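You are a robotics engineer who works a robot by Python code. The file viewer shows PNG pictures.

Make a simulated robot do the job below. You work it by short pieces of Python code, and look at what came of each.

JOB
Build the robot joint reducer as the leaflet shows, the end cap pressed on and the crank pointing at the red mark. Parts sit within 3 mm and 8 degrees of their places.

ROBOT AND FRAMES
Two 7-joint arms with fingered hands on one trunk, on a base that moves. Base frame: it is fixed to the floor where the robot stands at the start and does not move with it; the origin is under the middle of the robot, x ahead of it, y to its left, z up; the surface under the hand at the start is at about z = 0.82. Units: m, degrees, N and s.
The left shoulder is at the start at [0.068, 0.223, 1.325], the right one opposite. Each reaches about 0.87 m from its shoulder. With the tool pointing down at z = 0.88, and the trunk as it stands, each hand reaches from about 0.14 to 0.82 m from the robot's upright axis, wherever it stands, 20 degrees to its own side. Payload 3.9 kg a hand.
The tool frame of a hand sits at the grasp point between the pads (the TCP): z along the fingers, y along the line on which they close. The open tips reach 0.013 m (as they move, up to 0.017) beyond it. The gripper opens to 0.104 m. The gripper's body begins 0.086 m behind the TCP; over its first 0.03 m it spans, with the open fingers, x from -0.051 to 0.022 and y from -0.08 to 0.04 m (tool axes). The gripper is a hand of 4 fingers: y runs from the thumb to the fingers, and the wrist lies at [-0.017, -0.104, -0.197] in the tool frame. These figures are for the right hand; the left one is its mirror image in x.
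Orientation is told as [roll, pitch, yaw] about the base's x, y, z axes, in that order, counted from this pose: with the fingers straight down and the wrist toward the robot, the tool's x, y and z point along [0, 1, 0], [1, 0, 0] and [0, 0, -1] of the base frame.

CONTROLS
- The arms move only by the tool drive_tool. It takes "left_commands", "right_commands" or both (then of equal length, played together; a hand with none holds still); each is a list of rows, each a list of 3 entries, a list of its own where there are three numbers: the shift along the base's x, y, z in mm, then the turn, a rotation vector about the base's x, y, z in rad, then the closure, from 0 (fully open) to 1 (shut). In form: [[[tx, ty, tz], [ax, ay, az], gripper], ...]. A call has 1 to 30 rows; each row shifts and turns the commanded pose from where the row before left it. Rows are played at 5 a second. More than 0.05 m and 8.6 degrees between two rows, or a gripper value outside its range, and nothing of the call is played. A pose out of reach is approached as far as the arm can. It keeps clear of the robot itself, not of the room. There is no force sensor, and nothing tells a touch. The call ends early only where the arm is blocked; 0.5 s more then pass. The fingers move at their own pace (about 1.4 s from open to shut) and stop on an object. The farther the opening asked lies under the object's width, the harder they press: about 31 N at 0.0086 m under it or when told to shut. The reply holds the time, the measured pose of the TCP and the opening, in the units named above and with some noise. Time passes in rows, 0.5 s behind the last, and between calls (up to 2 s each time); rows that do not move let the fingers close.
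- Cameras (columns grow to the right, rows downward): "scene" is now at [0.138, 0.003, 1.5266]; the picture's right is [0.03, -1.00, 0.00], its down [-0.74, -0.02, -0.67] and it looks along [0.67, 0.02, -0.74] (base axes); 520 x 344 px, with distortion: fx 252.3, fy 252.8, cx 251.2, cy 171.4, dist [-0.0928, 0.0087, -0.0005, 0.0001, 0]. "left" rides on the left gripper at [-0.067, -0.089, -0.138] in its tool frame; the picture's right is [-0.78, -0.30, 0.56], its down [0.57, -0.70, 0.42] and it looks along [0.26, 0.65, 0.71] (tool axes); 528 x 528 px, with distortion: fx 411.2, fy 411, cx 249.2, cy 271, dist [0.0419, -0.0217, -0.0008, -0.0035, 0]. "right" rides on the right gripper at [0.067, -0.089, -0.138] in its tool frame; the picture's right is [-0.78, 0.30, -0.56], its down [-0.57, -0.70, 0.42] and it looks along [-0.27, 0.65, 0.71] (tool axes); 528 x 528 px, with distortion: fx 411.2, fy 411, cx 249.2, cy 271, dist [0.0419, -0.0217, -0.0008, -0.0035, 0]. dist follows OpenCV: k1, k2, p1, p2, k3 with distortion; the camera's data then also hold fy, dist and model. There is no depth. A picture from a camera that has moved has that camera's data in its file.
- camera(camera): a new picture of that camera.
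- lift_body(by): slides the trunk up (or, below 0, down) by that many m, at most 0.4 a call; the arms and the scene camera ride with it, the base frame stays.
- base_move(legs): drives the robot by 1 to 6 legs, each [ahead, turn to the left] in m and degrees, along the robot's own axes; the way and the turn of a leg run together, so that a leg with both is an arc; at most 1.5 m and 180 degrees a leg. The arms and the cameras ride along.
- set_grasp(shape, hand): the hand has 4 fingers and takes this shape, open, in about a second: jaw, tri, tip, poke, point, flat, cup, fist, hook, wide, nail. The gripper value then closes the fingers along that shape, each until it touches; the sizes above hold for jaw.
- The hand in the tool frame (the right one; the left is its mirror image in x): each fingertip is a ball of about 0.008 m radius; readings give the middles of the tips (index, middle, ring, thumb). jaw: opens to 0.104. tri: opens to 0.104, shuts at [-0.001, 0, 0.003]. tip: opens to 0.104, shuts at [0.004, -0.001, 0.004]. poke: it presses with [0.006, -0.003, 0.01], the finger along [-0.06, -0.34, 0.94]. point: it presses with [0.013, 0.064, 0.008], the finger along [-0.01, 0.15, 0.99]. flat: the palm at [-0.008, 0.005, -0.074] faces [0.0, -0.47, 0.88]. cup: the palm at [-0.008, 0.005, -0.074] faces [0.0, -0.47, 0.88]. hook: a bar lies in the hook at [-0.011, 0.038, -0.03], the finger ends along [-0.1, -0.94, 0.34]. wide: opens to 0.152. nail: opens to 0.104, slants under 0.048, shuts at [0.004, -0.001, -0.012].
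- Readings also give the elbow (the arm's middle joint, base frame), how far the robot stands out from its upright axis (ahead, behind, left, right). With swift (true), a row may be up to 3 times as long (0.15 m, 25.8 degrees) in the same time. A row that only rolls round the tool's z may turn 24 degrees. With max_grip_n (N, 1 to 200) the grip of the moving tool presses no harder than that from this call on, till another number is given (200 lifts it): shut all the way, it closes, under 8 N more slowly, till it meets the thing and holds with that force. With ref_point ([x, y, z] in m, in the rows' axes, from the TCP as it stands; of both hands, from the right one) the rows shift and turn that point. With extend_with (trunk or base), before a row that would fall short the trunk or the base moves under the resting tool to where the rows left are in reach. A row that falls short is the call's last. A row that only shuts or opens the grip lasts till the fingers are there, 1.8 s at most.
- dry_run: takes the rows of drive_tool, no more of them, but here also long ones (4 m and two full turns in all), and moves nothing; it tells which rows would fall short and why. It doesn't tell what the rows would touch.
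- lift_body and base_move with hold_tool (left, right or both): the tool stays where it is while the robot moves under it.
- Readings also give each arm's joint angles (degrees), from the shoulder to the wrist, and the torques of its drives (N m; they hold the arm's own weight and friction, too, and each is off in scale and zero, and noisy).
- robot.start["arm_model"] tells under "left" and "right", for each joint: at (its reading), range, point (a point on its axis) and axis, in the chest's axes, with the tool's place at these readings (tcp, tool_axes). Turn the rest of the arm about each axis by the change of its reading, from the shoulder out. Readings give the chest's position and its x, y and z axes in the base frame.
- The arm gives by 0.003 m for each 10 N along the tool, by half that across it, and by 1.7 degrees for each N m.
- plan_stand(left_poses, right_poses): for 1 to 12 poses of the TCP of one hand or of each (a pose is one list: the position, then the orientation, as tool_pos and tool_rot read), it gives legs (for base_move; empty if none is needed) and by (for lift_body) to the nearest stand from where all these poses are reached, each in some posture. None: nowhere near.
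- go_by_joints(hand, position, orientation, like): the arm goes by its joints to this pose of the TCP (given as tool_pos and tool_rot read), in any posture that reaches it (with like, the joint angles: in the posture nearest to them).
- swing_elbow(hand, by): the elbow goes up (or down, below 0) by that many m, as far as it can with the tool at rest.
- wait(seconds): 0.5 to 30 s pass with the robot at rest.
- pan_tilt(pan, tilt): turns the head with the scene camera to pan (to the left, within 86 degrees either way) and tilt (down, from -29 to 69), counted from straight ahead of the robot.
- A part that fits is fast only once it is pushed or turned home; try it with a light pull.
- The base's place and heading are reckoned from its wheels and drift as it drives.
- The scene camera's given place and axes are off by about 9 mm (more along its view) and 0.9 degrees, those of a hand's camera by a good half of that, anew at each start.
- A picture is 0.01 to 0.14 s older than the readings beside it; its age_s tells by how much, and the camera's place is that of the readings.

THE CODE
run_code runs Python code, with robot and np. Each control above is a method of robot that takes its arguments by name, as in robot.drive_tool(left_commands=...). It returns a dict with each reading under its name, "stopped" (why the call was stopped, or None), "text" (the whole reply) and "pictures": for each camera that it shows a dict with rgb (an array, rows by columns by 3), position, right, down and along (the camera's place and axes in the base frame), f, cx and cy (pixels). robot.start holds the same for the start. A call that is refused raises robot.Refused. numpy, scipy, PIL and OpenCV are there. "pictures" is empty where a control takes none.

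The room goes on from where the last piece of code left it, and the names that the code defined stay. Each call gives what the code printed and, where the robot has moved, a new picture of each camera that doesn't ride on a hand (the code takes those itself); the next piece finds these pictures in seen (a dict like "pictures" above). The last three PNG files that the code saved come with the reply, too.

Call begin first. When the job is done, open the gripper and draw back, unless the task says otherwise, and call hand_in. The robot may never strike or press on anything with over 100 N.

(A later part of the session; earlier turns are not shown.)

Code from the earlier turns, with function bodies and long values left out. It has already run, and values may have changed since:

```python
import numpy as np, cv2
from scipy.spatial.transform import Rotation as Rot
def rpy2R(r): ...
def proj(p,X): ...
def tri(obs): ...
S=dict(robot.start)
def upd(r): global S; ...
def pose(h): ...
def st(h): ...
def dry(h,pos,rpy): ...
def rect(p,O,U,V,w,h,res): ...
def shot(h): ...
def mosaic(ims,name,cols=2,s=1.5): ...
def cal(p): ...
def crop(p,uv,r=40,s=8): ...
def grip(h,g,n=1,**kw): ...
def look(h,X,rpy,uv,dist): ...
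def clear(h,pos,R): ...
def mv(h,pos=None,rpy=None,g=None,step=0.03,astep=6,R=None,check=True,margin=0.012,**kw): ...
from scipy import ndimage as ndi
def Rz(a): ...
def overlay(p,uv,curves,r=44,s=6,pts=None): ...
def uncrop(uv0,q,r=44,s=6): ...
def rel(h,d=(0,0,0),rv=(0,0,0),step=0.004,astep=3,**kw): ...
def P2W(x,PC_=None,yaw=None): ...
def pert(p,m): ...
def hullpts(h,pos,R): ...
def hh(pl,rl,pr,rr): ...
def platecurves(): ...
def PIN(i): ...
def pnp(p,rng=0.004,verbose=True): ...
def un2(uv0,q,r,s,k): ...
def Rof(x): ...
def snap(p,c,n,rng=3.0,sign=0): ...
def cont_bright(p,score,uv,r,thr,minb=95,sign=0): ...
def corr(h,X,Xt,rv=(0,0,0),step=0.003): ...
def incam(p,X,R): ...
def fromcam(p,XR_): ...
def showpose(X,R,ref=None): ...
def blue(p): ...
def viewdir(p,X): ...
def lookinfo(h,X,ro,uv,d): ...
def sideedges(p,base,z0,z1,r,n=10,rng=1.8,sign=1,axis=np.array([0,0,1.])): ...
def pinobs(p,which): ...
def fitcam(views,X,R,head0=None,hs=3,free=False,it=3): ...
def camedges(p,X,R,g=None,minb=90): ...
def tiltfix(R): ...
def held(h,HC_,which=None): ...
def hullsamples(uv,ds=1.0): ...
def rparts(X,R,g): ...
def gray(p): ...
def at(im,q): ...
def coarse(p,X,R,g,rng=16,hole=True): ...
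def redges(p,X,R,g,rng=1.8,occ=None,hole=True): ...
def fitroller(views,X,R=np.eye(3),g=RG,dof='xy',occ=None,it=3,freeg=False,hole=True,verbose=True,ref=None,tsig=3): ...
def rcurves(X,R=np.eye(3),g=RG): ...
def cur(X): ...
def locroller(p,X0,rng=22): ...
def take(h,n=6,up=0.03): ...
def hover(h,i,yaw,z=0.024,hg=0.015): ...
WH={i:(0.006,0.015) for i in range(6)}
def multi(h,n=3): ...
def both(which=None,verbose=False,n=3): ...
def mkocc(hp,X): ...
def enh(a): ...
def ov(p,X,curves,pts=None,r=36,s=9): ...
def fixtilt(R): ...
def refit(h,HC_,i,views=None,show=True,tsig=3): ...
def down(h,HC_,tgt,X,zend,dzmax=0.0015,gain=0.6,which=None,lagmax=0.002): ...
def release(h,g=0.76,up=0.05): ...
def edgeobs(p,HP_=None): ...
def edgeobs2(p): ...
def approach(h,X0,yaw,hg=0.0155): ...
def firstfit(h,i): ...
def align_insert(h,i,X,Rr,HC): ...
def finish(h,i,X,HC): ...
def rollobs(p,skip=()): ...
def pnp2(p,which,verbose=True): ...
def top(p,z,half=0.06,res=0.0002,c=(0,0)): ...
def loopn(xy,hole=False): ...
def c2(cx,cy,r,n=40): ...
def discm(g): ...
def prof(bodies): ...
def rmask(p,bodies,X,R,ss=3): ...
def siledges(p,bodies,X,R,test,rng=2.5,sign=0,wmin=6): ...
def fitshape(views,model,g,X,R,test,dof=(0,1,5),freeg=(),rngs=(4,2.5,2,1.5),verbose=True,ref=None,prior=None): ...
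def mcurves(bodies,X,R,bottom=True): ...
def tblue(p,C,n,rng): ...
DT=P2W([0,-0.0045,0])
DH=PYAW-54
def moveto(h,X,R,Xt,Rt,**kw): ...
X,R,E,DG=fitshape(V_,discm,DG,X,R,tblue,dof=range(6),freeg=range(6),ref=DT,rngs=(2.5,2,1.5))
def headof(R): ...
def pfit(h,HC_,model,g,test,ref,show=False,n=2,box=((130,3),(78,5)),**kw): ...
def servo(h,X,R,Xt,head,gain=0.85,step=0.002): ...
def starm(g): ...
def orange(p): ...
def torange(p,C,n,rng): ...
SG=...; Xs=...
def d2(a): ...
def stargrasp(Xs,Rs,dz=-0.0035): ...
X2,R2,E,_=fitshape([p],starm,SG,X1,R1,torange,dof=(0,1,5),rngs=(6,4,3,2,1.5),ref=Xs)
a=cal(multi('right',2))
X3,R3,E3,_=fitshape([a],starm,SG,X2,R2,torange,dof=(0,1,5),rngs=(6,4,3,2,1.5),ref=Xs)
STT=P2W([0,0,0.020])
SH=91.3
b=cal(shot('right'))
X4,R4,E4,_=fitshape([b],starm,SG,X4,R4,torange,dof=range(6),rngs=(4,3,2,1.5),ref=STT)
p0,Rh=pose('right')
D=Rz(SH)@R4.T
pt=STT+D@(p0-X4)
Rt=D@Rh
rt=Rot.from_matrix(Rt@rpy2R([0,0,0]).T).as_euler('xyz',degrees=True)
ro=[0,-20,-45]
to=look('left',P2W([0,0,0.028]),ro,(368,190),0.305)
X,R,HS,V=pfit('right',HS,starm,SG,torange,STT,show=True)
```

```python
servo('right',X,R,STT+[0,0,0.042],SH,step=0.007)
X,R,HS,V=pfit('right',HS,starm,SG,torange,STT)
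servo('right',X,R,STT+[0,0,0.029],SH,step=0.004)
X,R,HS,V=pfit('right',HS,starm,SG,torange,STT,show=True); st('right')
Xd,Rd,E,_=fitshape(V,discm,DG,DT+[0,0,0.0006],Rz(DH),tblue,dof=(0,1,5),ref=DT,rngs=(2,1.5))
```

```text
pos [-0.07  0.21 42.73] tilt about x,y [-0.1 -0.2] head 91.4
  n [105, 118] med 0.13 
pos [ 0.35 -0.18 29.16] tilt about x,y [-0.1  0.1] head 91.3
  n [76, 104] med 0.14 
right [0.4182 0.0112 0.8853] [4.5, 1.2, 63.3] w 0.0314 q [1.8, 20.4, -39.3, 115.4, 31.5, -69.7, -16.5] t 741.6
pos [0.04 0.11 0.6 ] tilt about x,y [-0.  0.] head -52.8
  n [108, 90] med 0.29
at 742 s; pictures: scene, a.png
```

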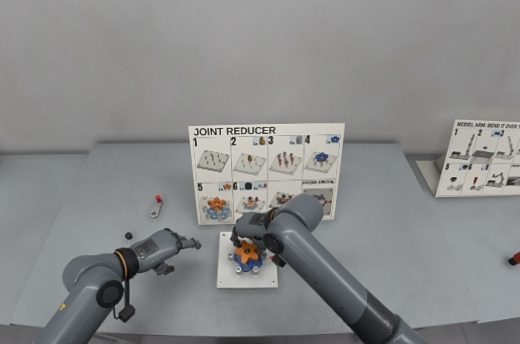

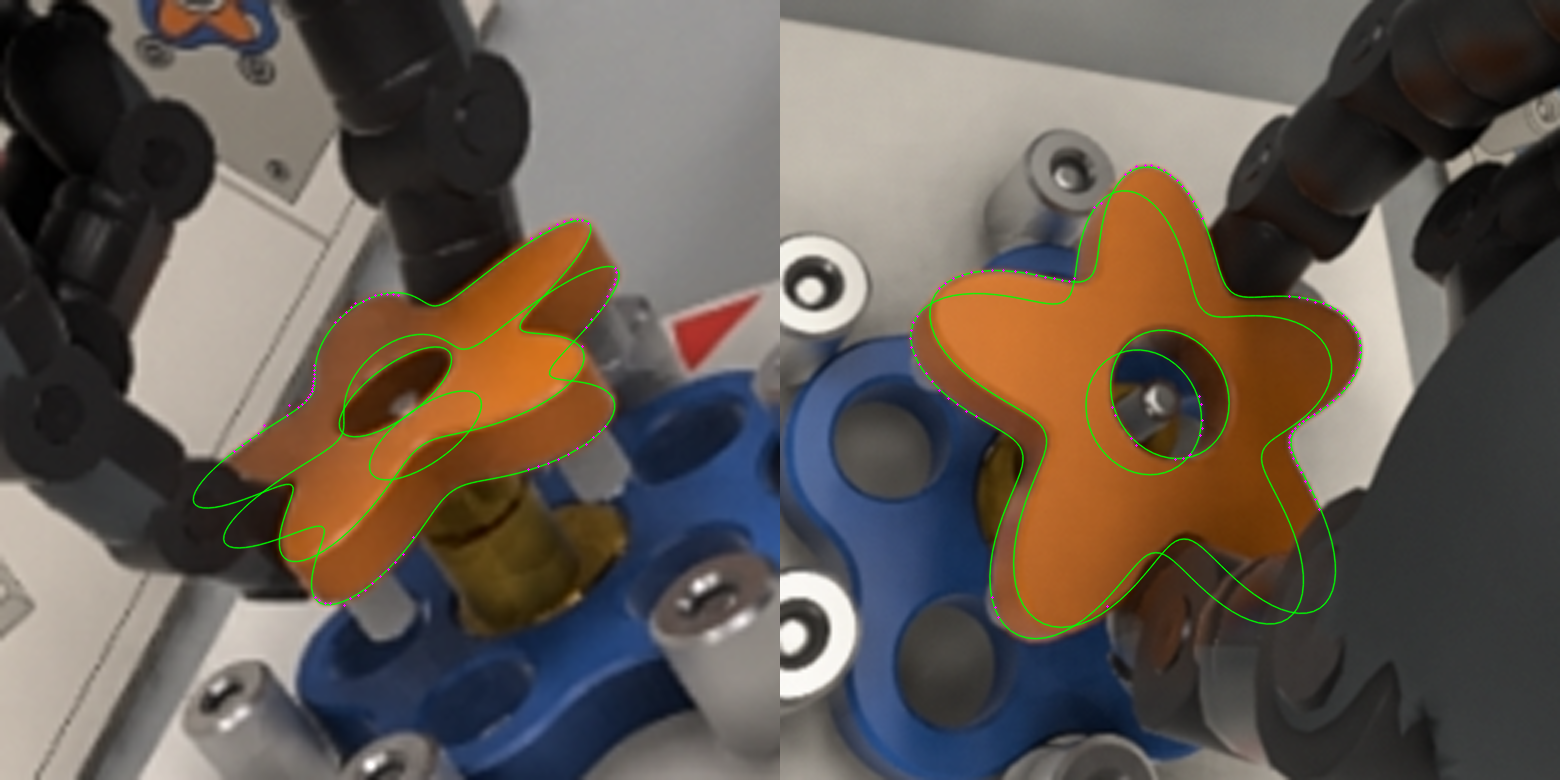

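```python
def descend(h,HC,model,g,test,tgt,head,X,R,zs,tiltmax=2.5,rot=True):
    for z in zs:
        z0=X[2]
        if rot: servo(h,X,R,tgt+[0,0,z],head,gain=0.6,step=0.002)
        else:
            e=X-tgt; rel(h,(-0.5*e[0],-0.5*e[1],z-e[2]),step=0.002)
        X,R,HC,V=pfit(h,HC,model,g,test,tgt,show=True)
        if X[2]-tgt[2]-z>0.0012 or np.abs(tiltfix(R)).max()>tiltmax: print('halt'); break
    return X,R,HC,V
X,R,HS,V=descend('right',HS,starm,SG,torange,STT,SH,X,R,[0.024,0.020,0.018]); st('right')
```

```text
pos [-0.63  0.24 24.49] tilt about x,y [-0.2  0.5] head 91.5
  n [75, 89] med 0.17 
pos [-1.02 -0.34 19.5 ] tilt about x,y [ 0.5 -0.1] head 91.5
  n [70, 84] med 0.12 
pos [ 0.17 -0.44 18.29] tilt about x,y [-0.2 -0.1] head 90.8
  n [67, 72] med 0.14 
right [0.4192 0.0115 0.8739] [4.0, 1.0, 62.6] w 0.0314 q [1.1, 20.3, -39.8, 114.2, 30.5, -67.6, -16.9] t 745.4
at 745 s; pictures: scene, a.png
```

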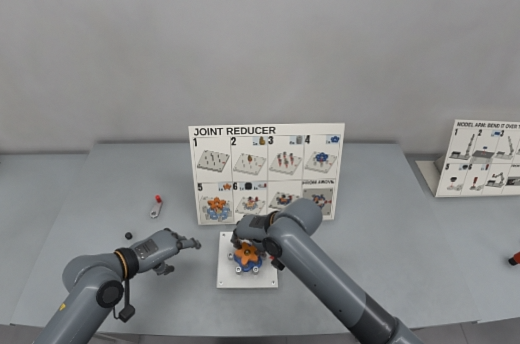

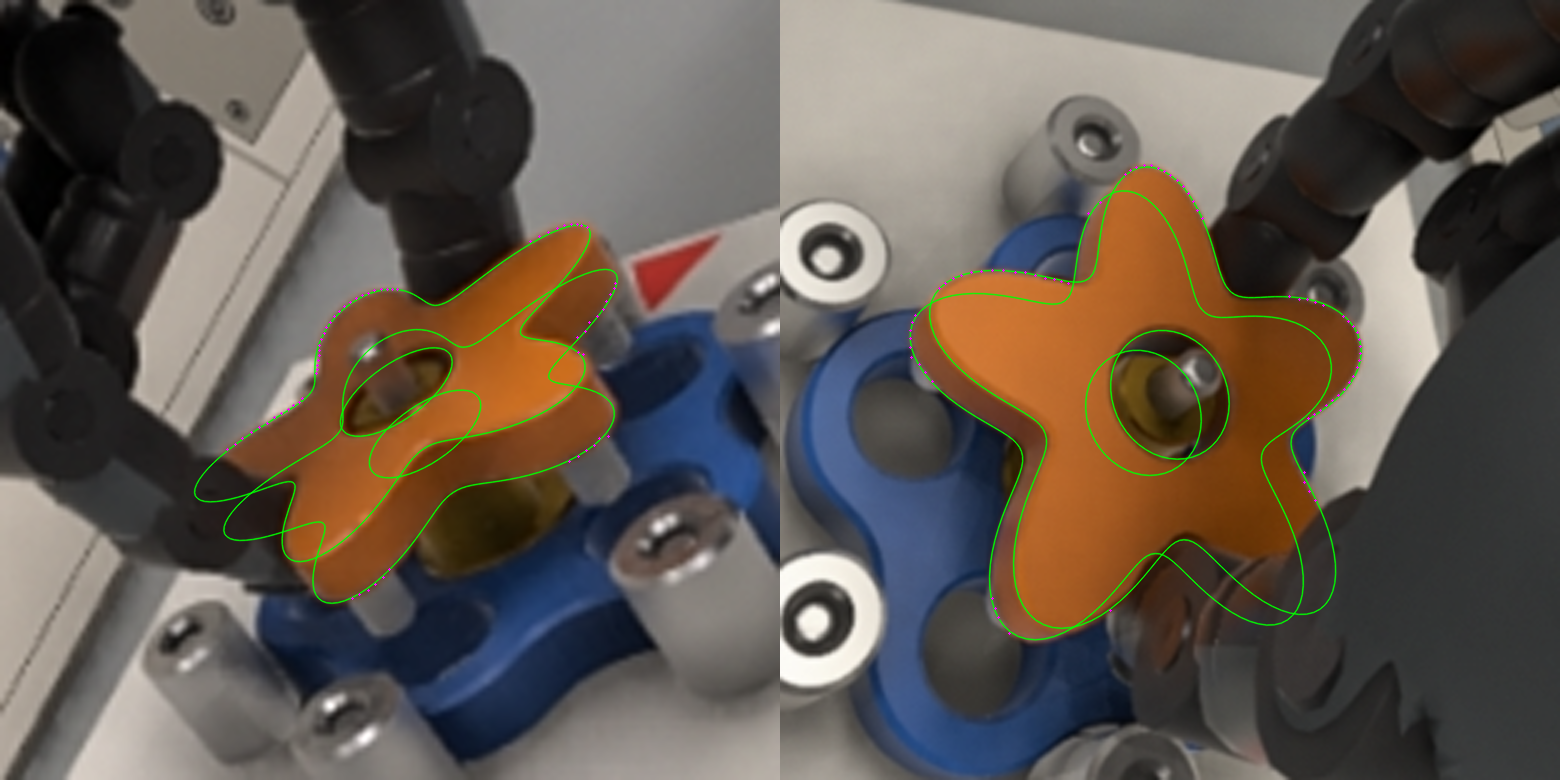

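```python
X,R,HS,V=descend('right',HS,starm,SG,torange,STT+[0,-0.0001,0],SH,X,R,[0.0165,0.015,0.0135,0.0118]); st('right')
```

```text
pos [ 0.03  0.53 16.23] tilt about x,y [-0.   0.1] head 91.3
  n [62, 69] med 0.18 
pos [ 0.23  0.14 15.16] tilt about x,y [ 0.1 -0.1] head 91.3
  n [52, 65] med 0.17 
pos [ 0.3  0.3 13. ] tilt about x,y [-0.1 -0.2] head 91.3
  n [63, 64] med 0.16 
pos [ 0.45 -0.52 11.78] tilt about x,y [0.3 0.6] head 91.1
  n [53, 65] med 0.16 
right [0.4188 0.0113 0.8677] [4.0, 1.0, 63.1] w 0.0314 q [0.8, 19.7, -39.5, 113.0, 30.7, -67.2, -18.4] t 749.6
at 750 s; pictures: scene, a.png
```

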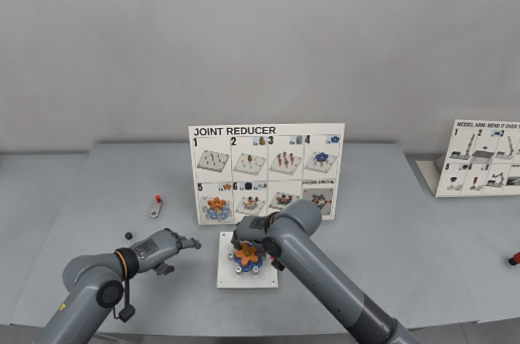

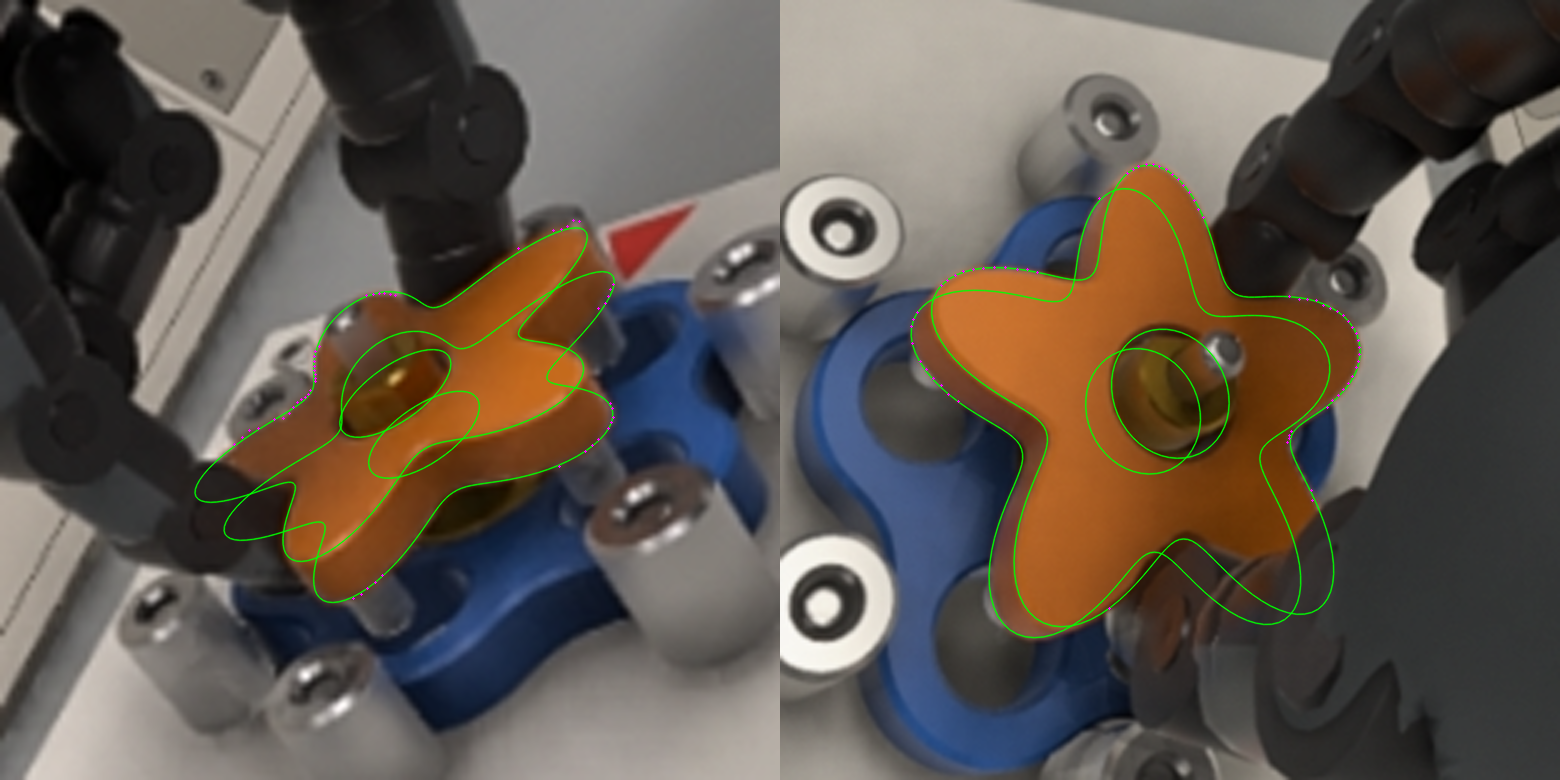

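```python
X,R,HS,V=descend('right',HS,starm,SG,torange,STT+[0.0002,-0.0002,0],SH,X,R,[0.0102,0.0087,0.0072,0.0057],rot=False); st('right')
```

```text
pos [ 0.2   0.54 10.67] tilt about x,y [0.2 0.1] head 91.2
  n [55, 65] med 0.16 
pos [-0.01 -0.44  8.95] tilt about x,y [-0.1  0. ] head 91.1
  n [46, 59] med 0.15 
pos [0.28 0.08 6.64] tilt about x,y [ 0.2 -0.6] head 91.0
  n [56, 58] med 0.17 
pos [0.27 0.2  5.61] tilt about x,y [-0.2 -0.4] head 91.1
  n [59, 61] med 0.12 
right [0.4195 0.0117 0.8605] [4.0, 0.9, 63.1] w 0.0314 q [0.7, 19.6, -39.8, 112.0, 30.6, -66.2, -18.8] t 753.6
at 754 s; pictures: scene, a.png
```

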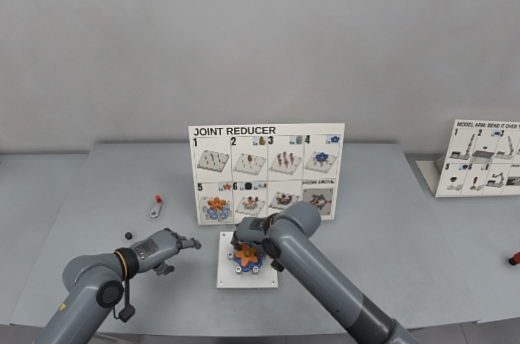

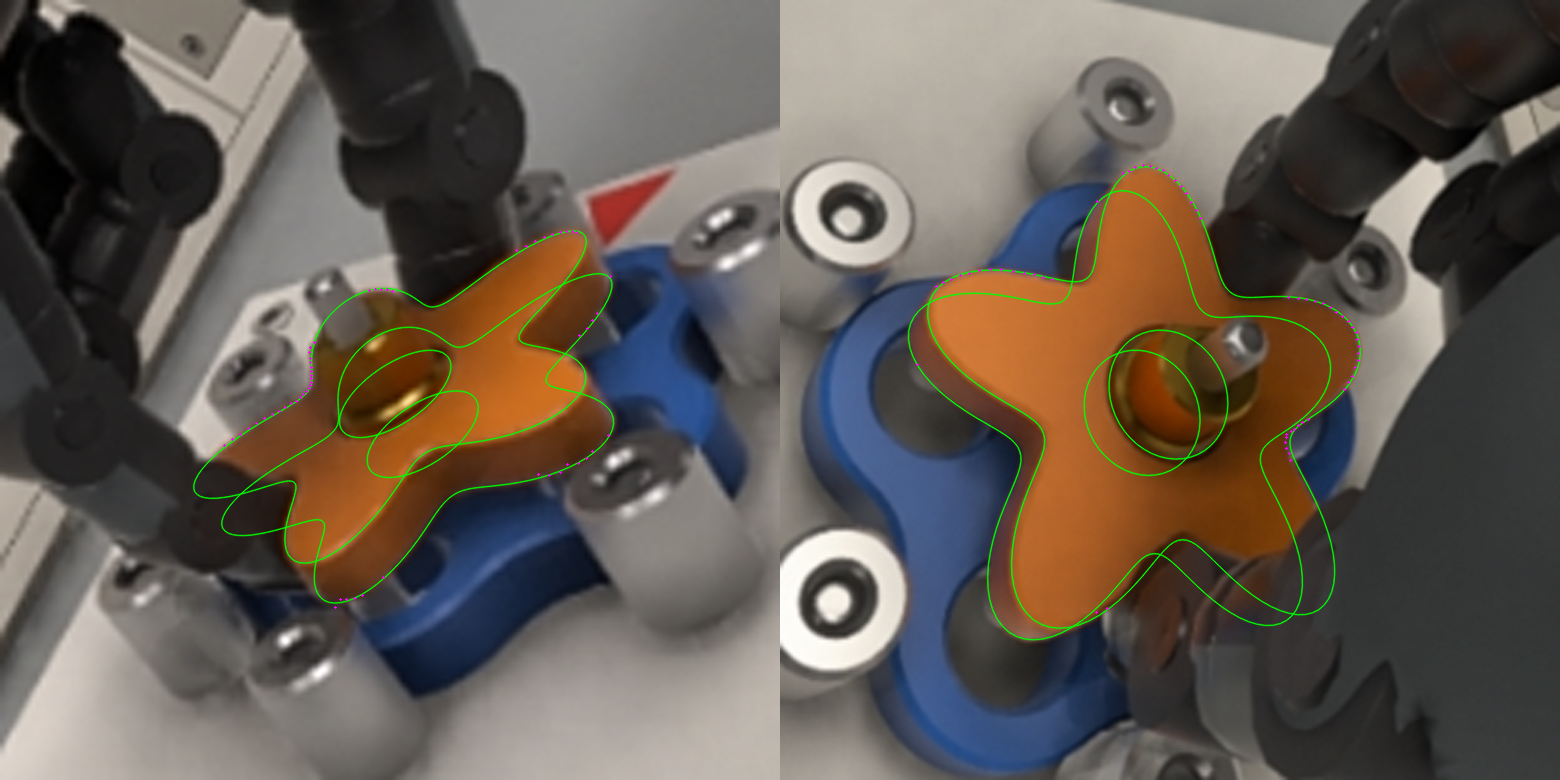

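```python
X,R,HS,V=descend('right',HS,starm,SG,torange,STT+[0.0002,-0.0002,0],SH,X,R,[0.0042],rot=False)
grip('right',0.61,2); st('right')
V=both(n=2)
X2,R2,E,_=fitshape(V,starm,SG,STT+[0,0,0.001],Rz(SH),torange,dof=range(6),ref=STT,rngs=(5,4,3,2,1.5))
mosaic([overlay(p,proj(p,X2)[0],mcurves(starm(SG),X2,R2),r=r,s=s,pts=e) for p,e,(r,s) in zip(V,E,((78,5),(130,3)))],'a.png',s=1)
```

```text
pos [-0.2   0.46  5.5 ] tilt about x,y [ 0.2 -0.2] head 91.0
  n [52, 59] med 0.11 
halt
right [0.4189 0.0128 0.8614] [4.5, 0.9, 63.2] w 0.0388 q [0.8, 19.5, -39.7, 111.8, 31.1, -66.2, -18.8] t 756.0
pos [0.04 0.56 0.61] tilt about x,y [-0.2 -0.1] head 90.7
  n [66, 50] med 0.16
at 757 s; pictures: scene, a.png
```

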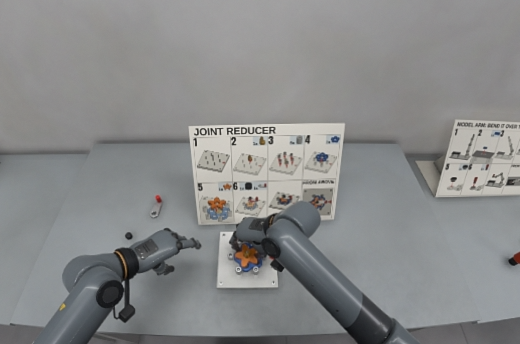

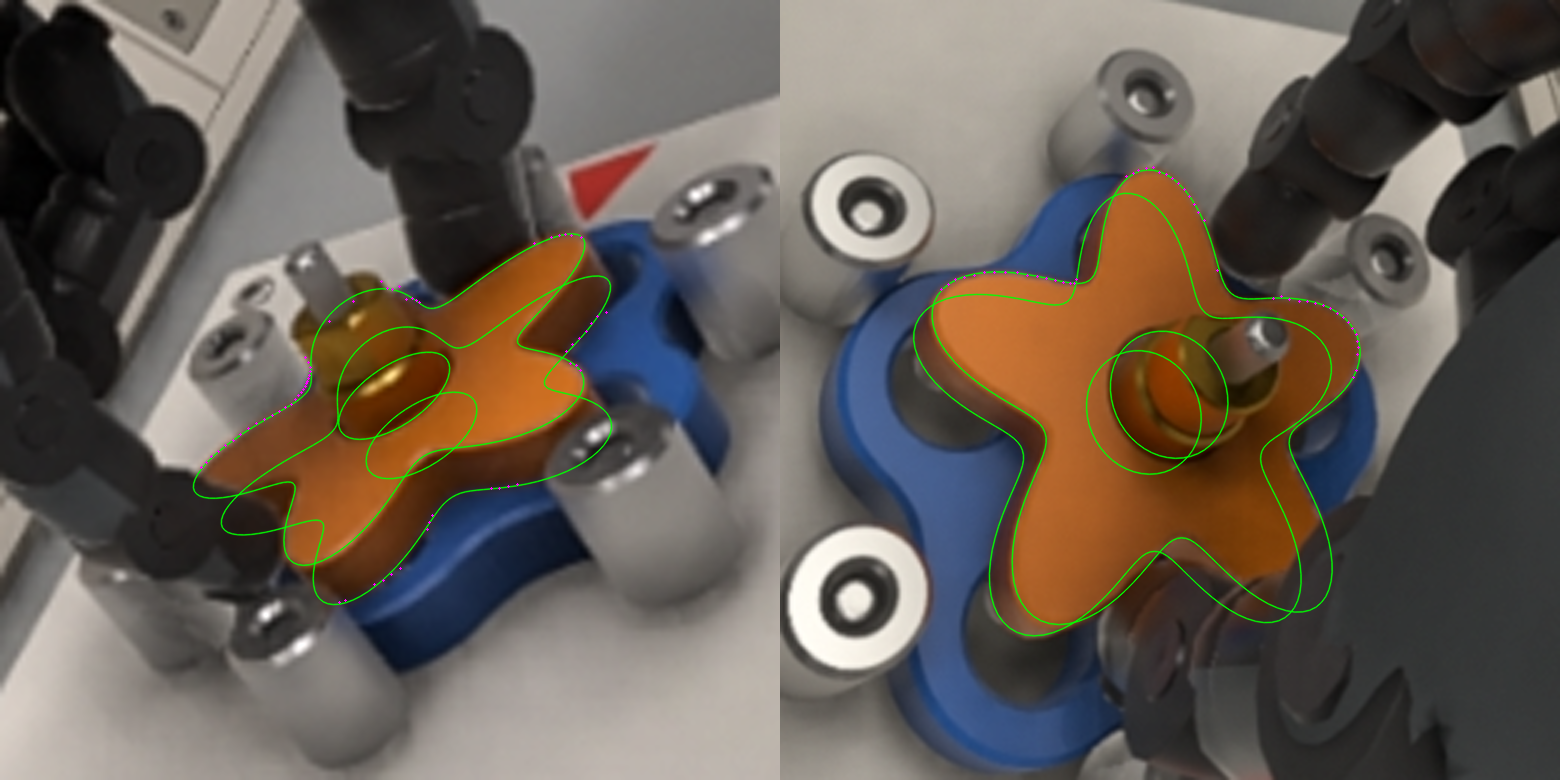

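```python
rel('right',(0,0,0.012),step=0.003); rel('right',(0,0,0.045),step=0.01); st('right')
V=both(n=3,verbose=True)
X2,R2,E,_=fitshape(V,starm,SG,STT+[0,0,0.001],Rz(SH),torange,dof=range(6),ref=STT,rngs=(4,3,2,1.5))
Xd,Rd,E,_=fitshape(V,discm,DG,DT+[0,0,0.0006],Rz(DH),tblue,dof=(0,1,5),ref=DT,rngs=(2,1.5))
mosaic(V,'a.png',s=1.5)
mosaic([top(p,0.037,half=0.02,res=0.00006) for p in V],'b.png',s=1)
```

```text
right [0.4178 0.012  0.9166] [4.4, 0.8, 63.1] w 0.0415 q [2.5, 20.4, -38.2, 120.0, 31.8, -74.3, -14.4] t 759.4
left ['SFL', 'SFR', 'SNR', 'SNL', 'T'] [] [] [0, 0, 0, 3] []
right ['SNL'] [] [] [0, 1, 1, 1] [(4, [0.3, 0.0]), (3, [-0.3, 0.6]), (2, [-0.2, 0.2])]
pos [-0.31  0.03  0.79] tilt about x,y [-0.1 -0.1] head 90.9
  n [95, 97] med 0.19 
pos [-0.43  0.24  0.6 ] tilt about x,y [-0.  0.] head -53.0
  n [94, 143] med 0.21
at 760 s; pictures: scene, a.png, b.png
```

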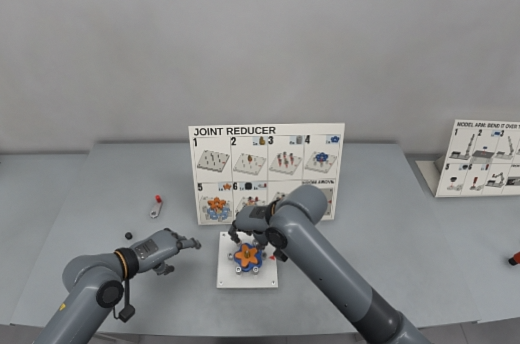

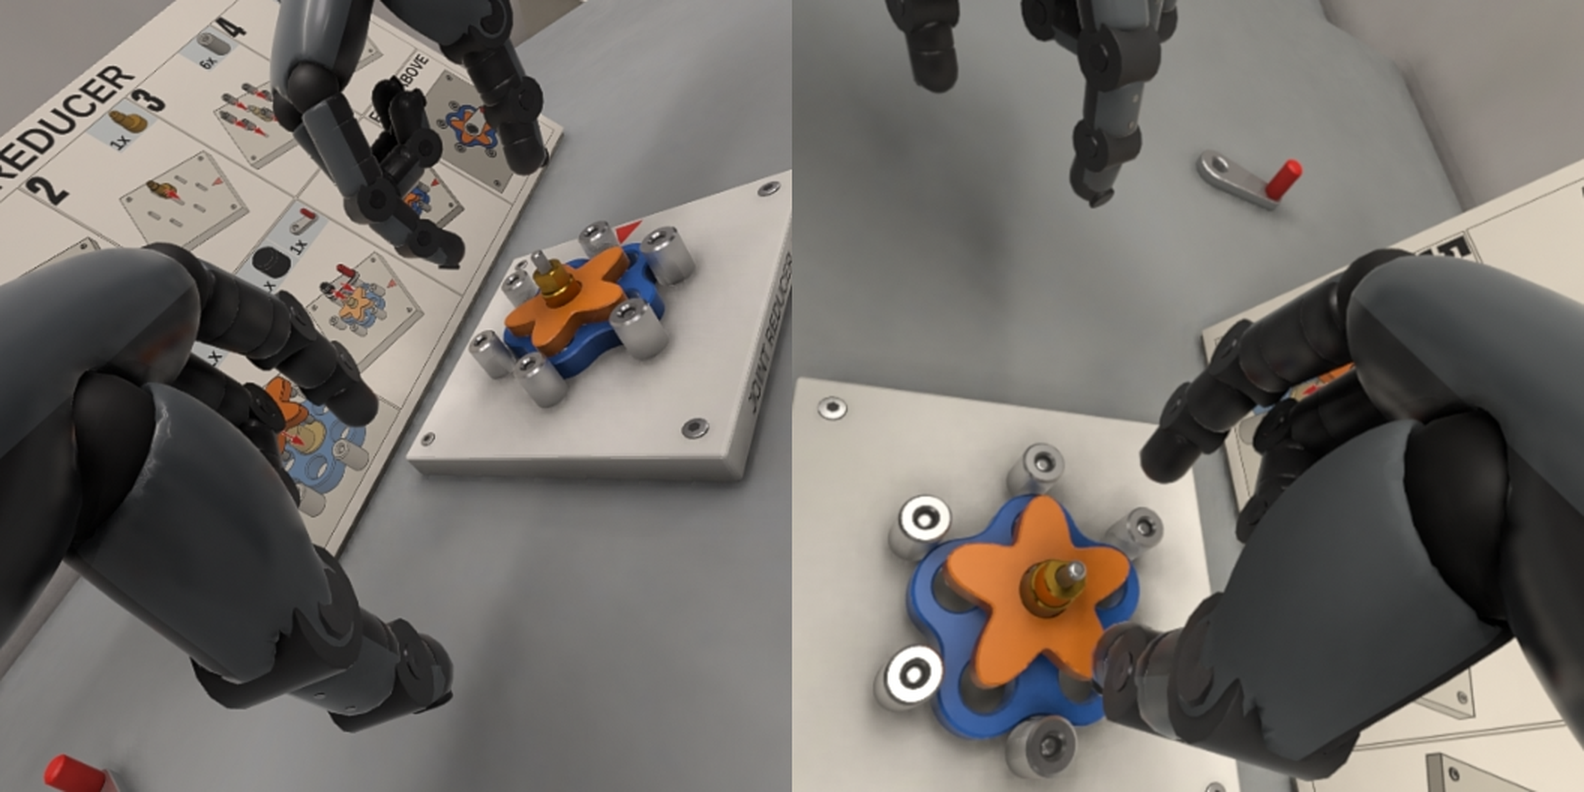

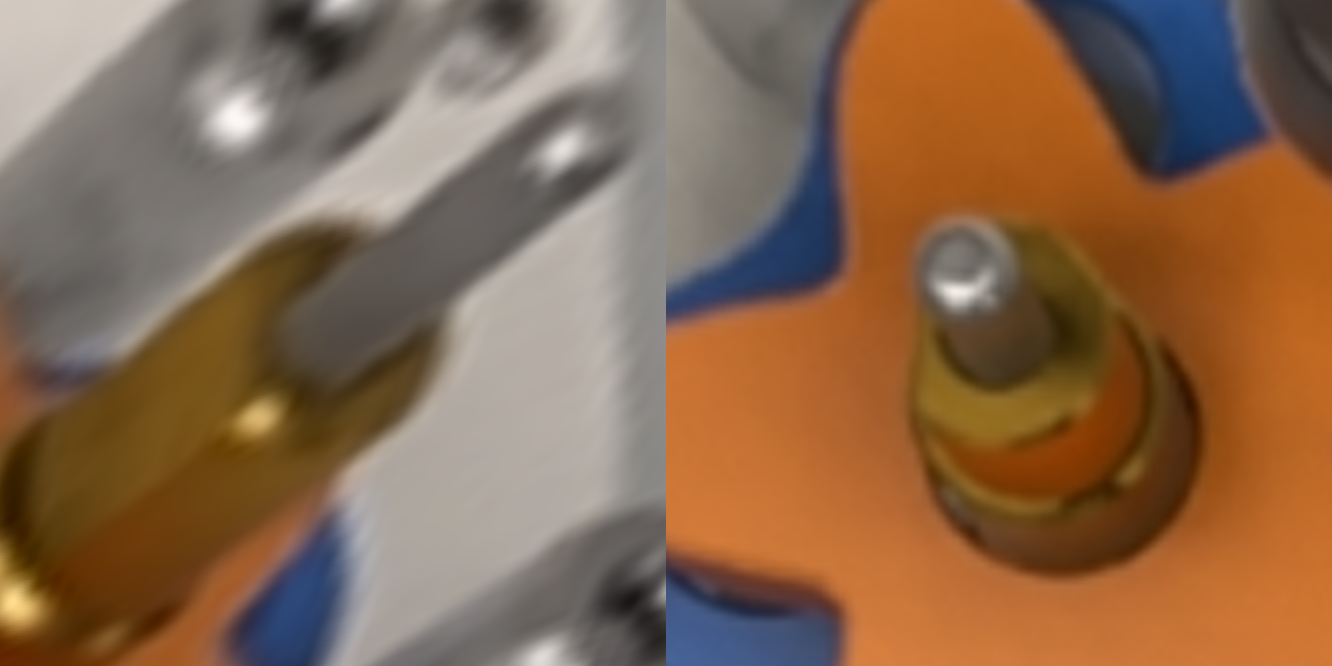

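```python
mv('right',[0.40,-0.20,0.98],[0,0,50],step=0.025); st('right')
CT=P2W([0,0,0.037]); CV=[]
mv('left',[0.38,0.15,0.96],[0,-10,-48])
for ro,uv,d in (([0,5,-60],(350,330),0.215),([0,8,-35],(350,330),0.215),([0,5,-85],(350,330),0.215)):
    to,k,zm=lookinfo('left',CT,ro,uv,d)
    if zm<0.893 or k<0.03: continue
    try: mv('left',to,ro)
    except RuntimeError as e: print(e); continue
    st('left'); upd(robot.wait(seconds=0.5)); CV.append(pnp2(cal(multi('left',4)),WH,False))
if CV: mosaic([top(p,0.037,half=0.02,res=0.00006) for p in CV],'b.png',cols=3,s=1)
```

```text
right [ 0.3995 -0.2002  0.9804] [0.1, 0.1, 50.1] w 0.0415 q [-19.1, 35.5, -4.6, 139.8, 49.3, -76.5, -22.2] t 762.1
[0, 5, -60] (350, 330) [0.438 0.034 0.922] view (np.float64(-38.0), np.float64(67.0), np.float64(0.209)) zmin 0.902 hh 0.093 [0.37  0.067]
left [0.439  0.0348 0.9227] [0.0, 5.1, -60.2] w 0.0691 q [7.6, 21.3, -40.5, 117.9, 28.0, -76.8, -10.6] t 765.2
[0, 8, -35] (350, 330) [0.43  0.045 0.922] view (np.float64(-10.0), np.float64(70.0), np.float64(0.209)) zmin 0.900 hh 0.115 [0.368 0.06 ]
left [0.4309 0.0419 0.9211] [-0.3, 8.1, -34.5] w 0.0691 q [1.3, 15.5, -42.3, 119.0, 7.2, -80.4, 12.0] t 767.2
[0, 5, -85] (350, 330) [0.442 0.018 0.922] view (np.float64(-63.0), np.float64(67.0), np.float64(0.209)) zmin 0.902 hh 0.077 [0.384 0.086]
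left [0.4427 0.0171 0.9224] [0.3, 4.9, -85.0] w 0.0691 q [16.8, 23.1, -41.2, 112.4, 46.5, -79.6, -31.9] t 770.6
at 771 s; pictures: scene, b.png
```

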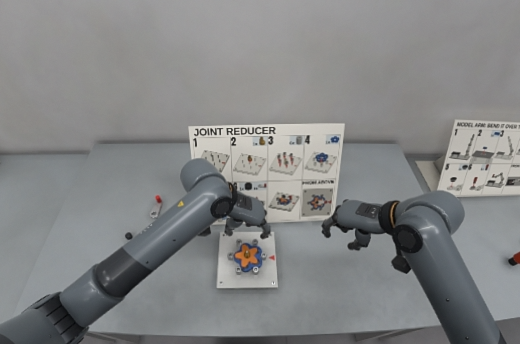

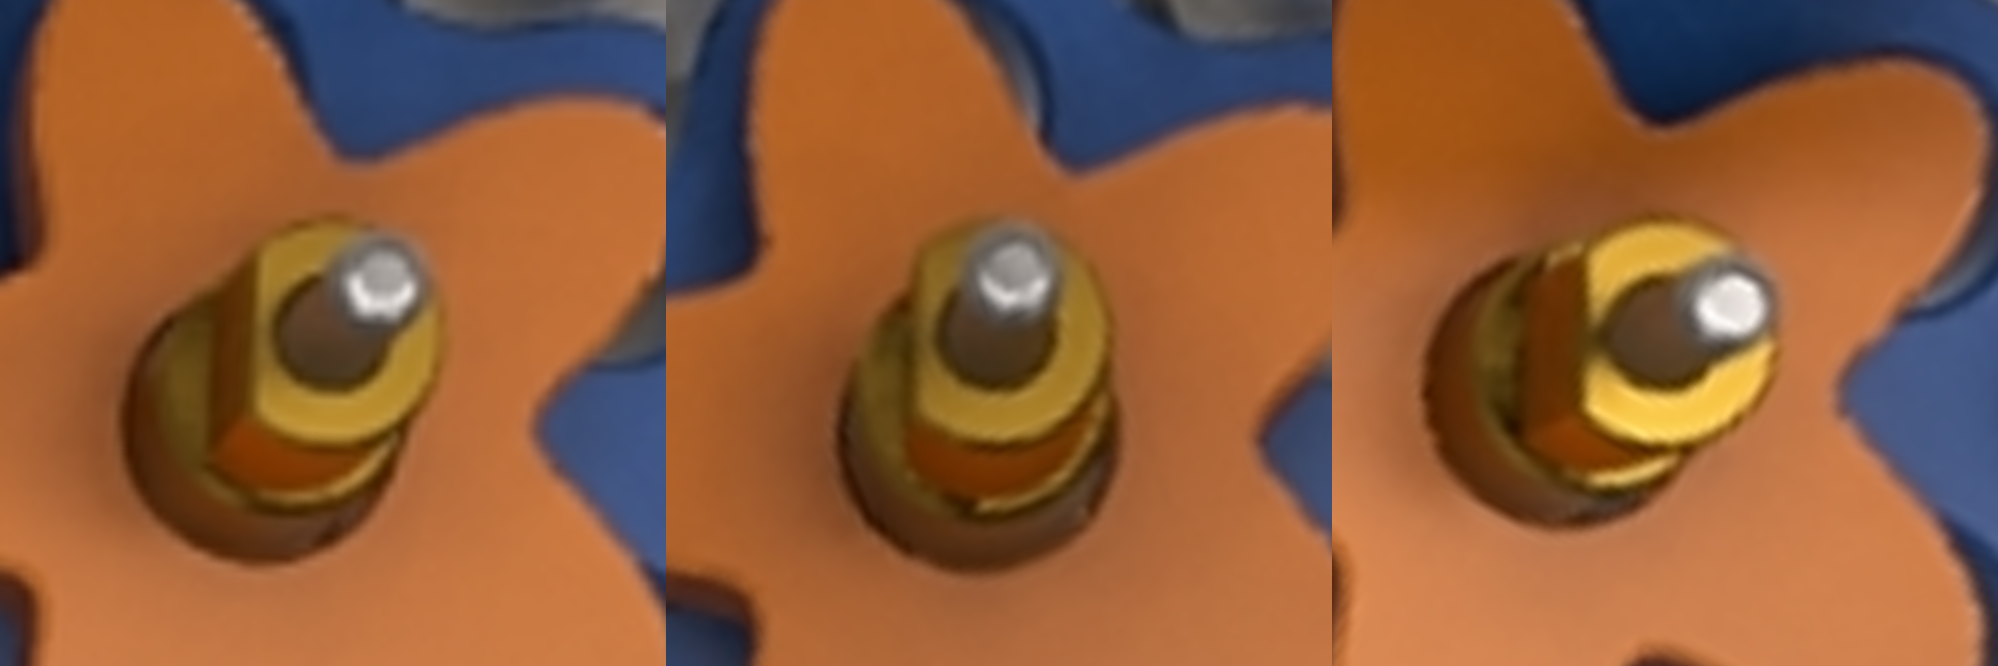

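```python
for p in (CV[0],CV[2]):
    a=top(p,0.037,half=0.02,res=0.00006).astype(float)[...,1]; g=ndi.gaussian_filter(a,(3,2),order=(0,1))
    ys=np.arange(275,395,5); xs=[235+g[y,235:275].argmax() for y in ys]; k=np.polyfit(ys,xs,1); print(np.degrees(k[0]).round(2),np.polyval(k,333))
CR0=cur([0.5446,0.3072,0.829]); KN0=cur([0.5898,0.2986,0.854]); CP0=cur([0.4668,0.3653,0.834]); print(CR0,KN0,CP0)
mv('left',[0.40,0.16,0.97],[0,0,-45])
M_=(CR0+KN0)/2; M_[2]=0.83
for ro,uv,d in (([0,0,-45],(370,290),0.23),([0,0,0],(370,290),0.23),([0,0,45],(370,290),0.23),([0,-15,20],(370,230),0.25)):
    to,k,zm=lookinfo('left',M_,ro,uv,d)
```

```text
-1.37 254.90475362318838
-2.22 254.4389855072463
[0.54204857 0.31500234 0.829     ] [0.587344 0.30692  0.854   ] [0.46358898 0.37220848 0.834     ]
[0, 0, -45] (370, 290) [0.589 0.365 0.888] view (np.float64(-39.0), np.float64(60.0), np.float64(0.224)) zmin 0.872 hh 0.469 [0.213 0.127]
[0, 0, 0] (370, 290) [0.543 0.366 0.888] view (np.float64(6.0), np.float64(60.0), np.float64(0.224)) zmin 0.872 hh 0.402 [0.273 0.167]
[0, 0, 45] (370, 290) [0.51  0.335 0.888] view (np.float64(51.0), np.float64(60.0), np.float64(0.224)) zmin 0.872 hh 0.333 [0.31 0.11]
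[0, -15, 20] (370, 230) [0.474 0.357 0.873] view (np.float64(18.0), np.float64(39.0), np.float64(0.244)) zmin 0.845 hh 0.358 [0.347 0.181]
at 773 s; pictures: scene
```

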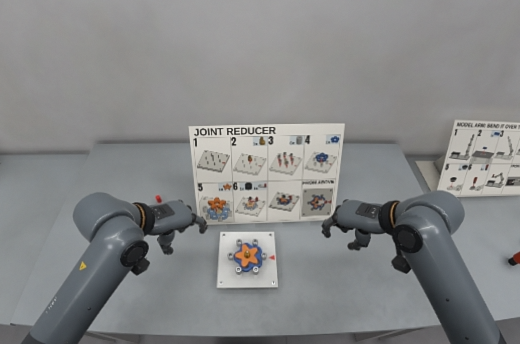

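```python
KH=-90.2
KV=[]
mv('left',[0.46,0.33,0.96],[0,0,-35])
for ro,uv,d in (([0,0,-45],(370,290),0.235),([0,0,0],(370,290),0.235),([0,0,40],(370,290),0.235)):
    to=look('left',M_,ro,uv,d); mv('left',to,ro); st('left')
    upd(robot.wait(seconds=0.5)); KV.append(cal(multi('left',3)))
mosaic(KV,'a.png',cols=3,s=1)
mosaic([crop(p,proj(p,M_)[0],r=90,s=3) for p in KV],'b.png',cols=3,s=1.2)
```

```text
left [0.5866 0.3655 0.8897] [0.1, 0.0, -45.2] w 0.0691 q [14.7, 37.0, -6.5, 83.2, 63.2, -67.0, -44.9] t 776.3
left [0.5404 0.3659 0.8937] [-0.1, 0.0, 0.2] w 0.0691 q [-2.5, 23.4, -3.1, 103.9, 18.9, -62.5, 7.9] t 778.8
left [0.5097 0.3384 0.8921] [-0.2, 0.1, 39.8] w 0.0691 q [-5.0, 12.9, -11.3, 105.5, -17.3, -74.9, 53.6] t 781.1
at 782 s; pictures: scene, a.png, b.png
```

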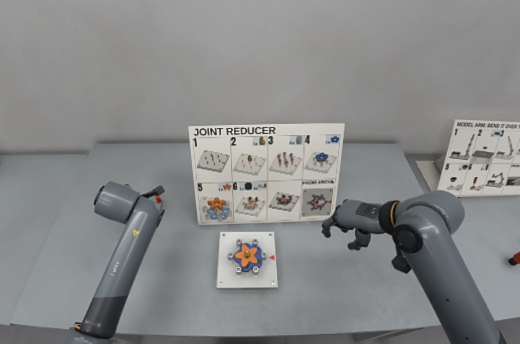

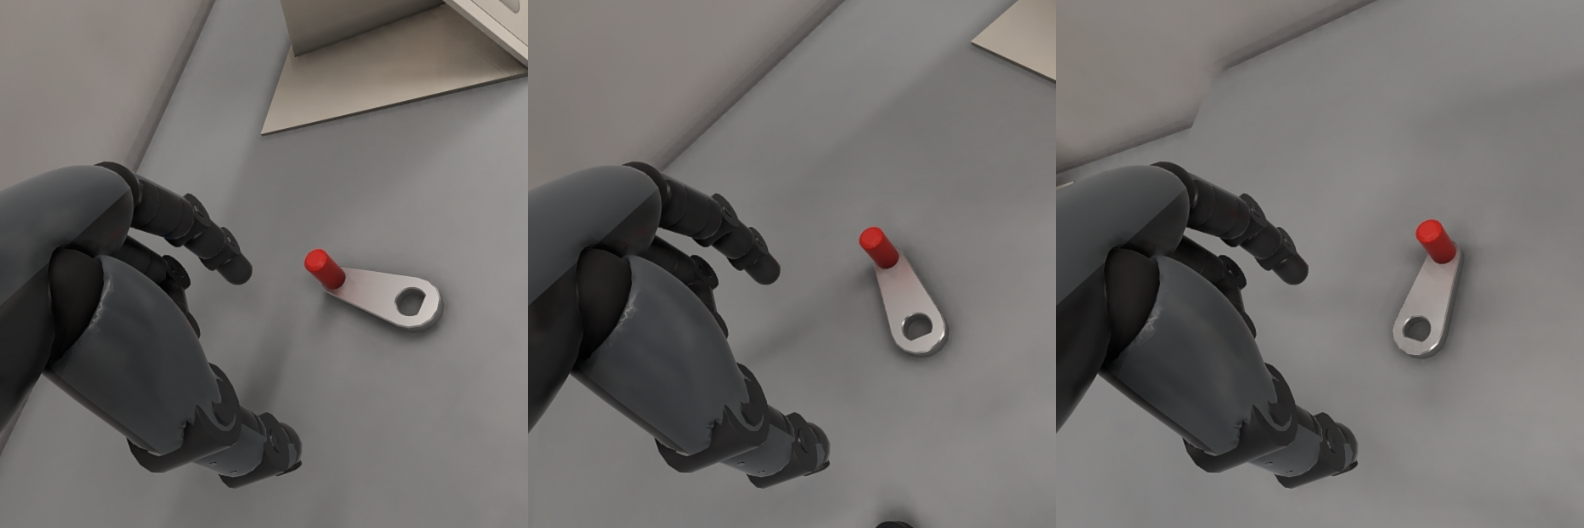

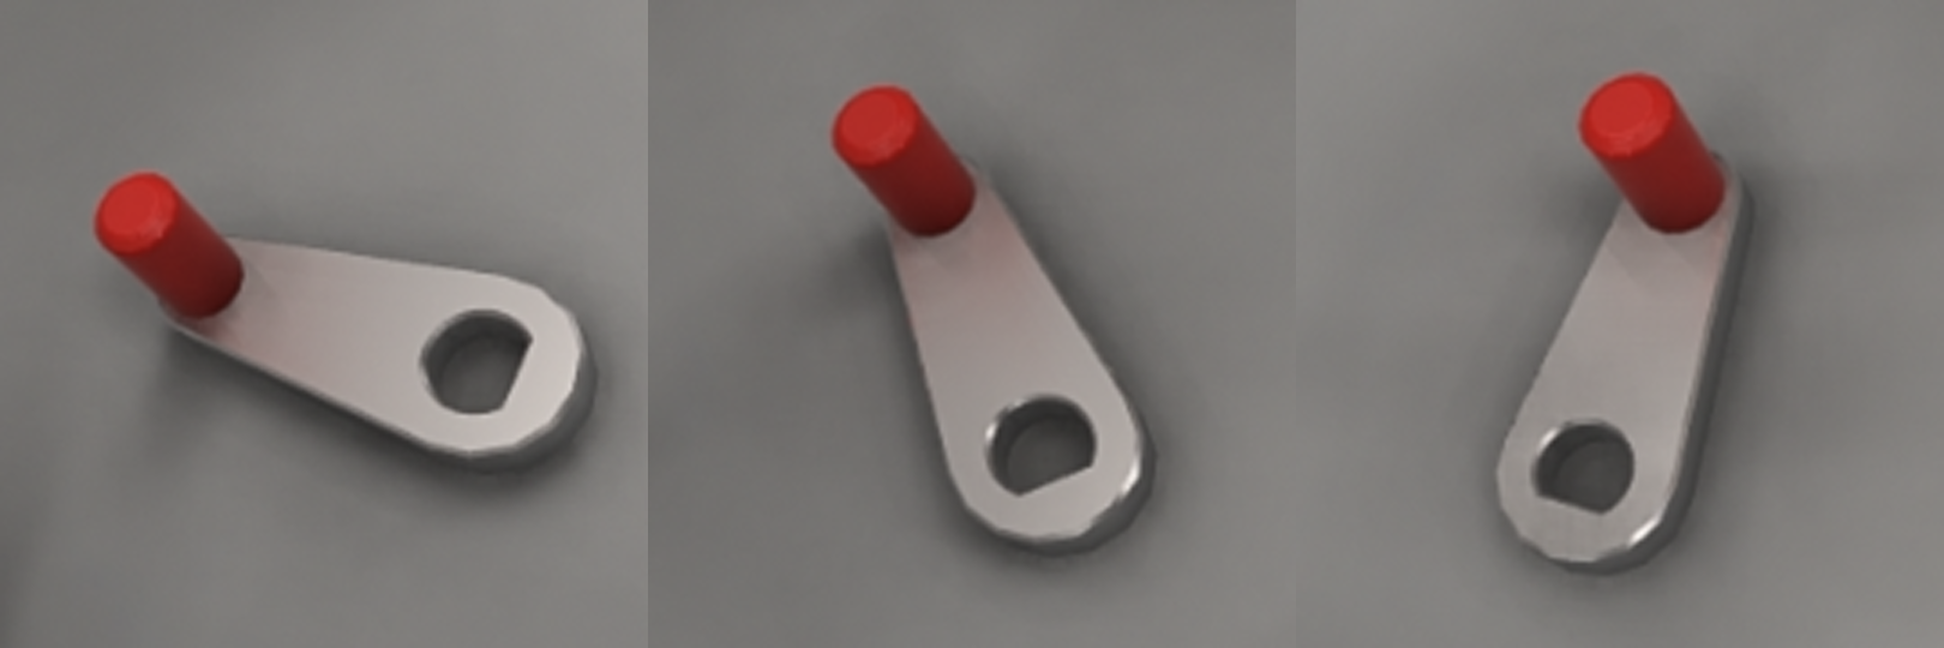

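```python
def uc(k,q): return uncrop(proj(KV[k],M_)[0],(np.array(q,float)-[648*k,0])/1.2,r=90,s=3)
c1=tri([(KV[0],uc(0,(531,341))),(KV[1],uc(1,(1092,465))),(KV[2],uc(2,(1604,514)))]); c2_=tri([(KV[0],uc(0,(502,407))),(KV[1],uc(1,(1019,495))),(KV[2],uc(2,(1540,495)))])
kn=tri([(KV[0],uc(0,(135,211))),(KV[1],uc(1,(875,124))),(KV[2],uc(2,(1624,112)))]); print(c1,c2_,kn,sep='\n')
zc=(c1[0][2]+c2_[0][2])/2
ims=[rect(p,np.array([M_[0]+0.045,M_[1]+0.03,zc]),np.array([0,-1.,0]),np.array([-1.,0,0]),0.06,0.09,0.0001) for p in KV]
mosaic(ims,'a.png',cols=3,s=1); print(M_)
```

```text
(array([0.53589243, 0.3086896 , 0.82851585]), [0.3, 0.7, 0.5])
(array([0.53755379, 0.31906054, 0.82878035]), [0.2, 0.6, 0.5])
(array([0.58728623, 0.30531333, 0.85479682]), [0.3, 0.5, 0.2])
[0.56469628 0.31096117 0.83      ]
at 782 s; pictures: a.png
```

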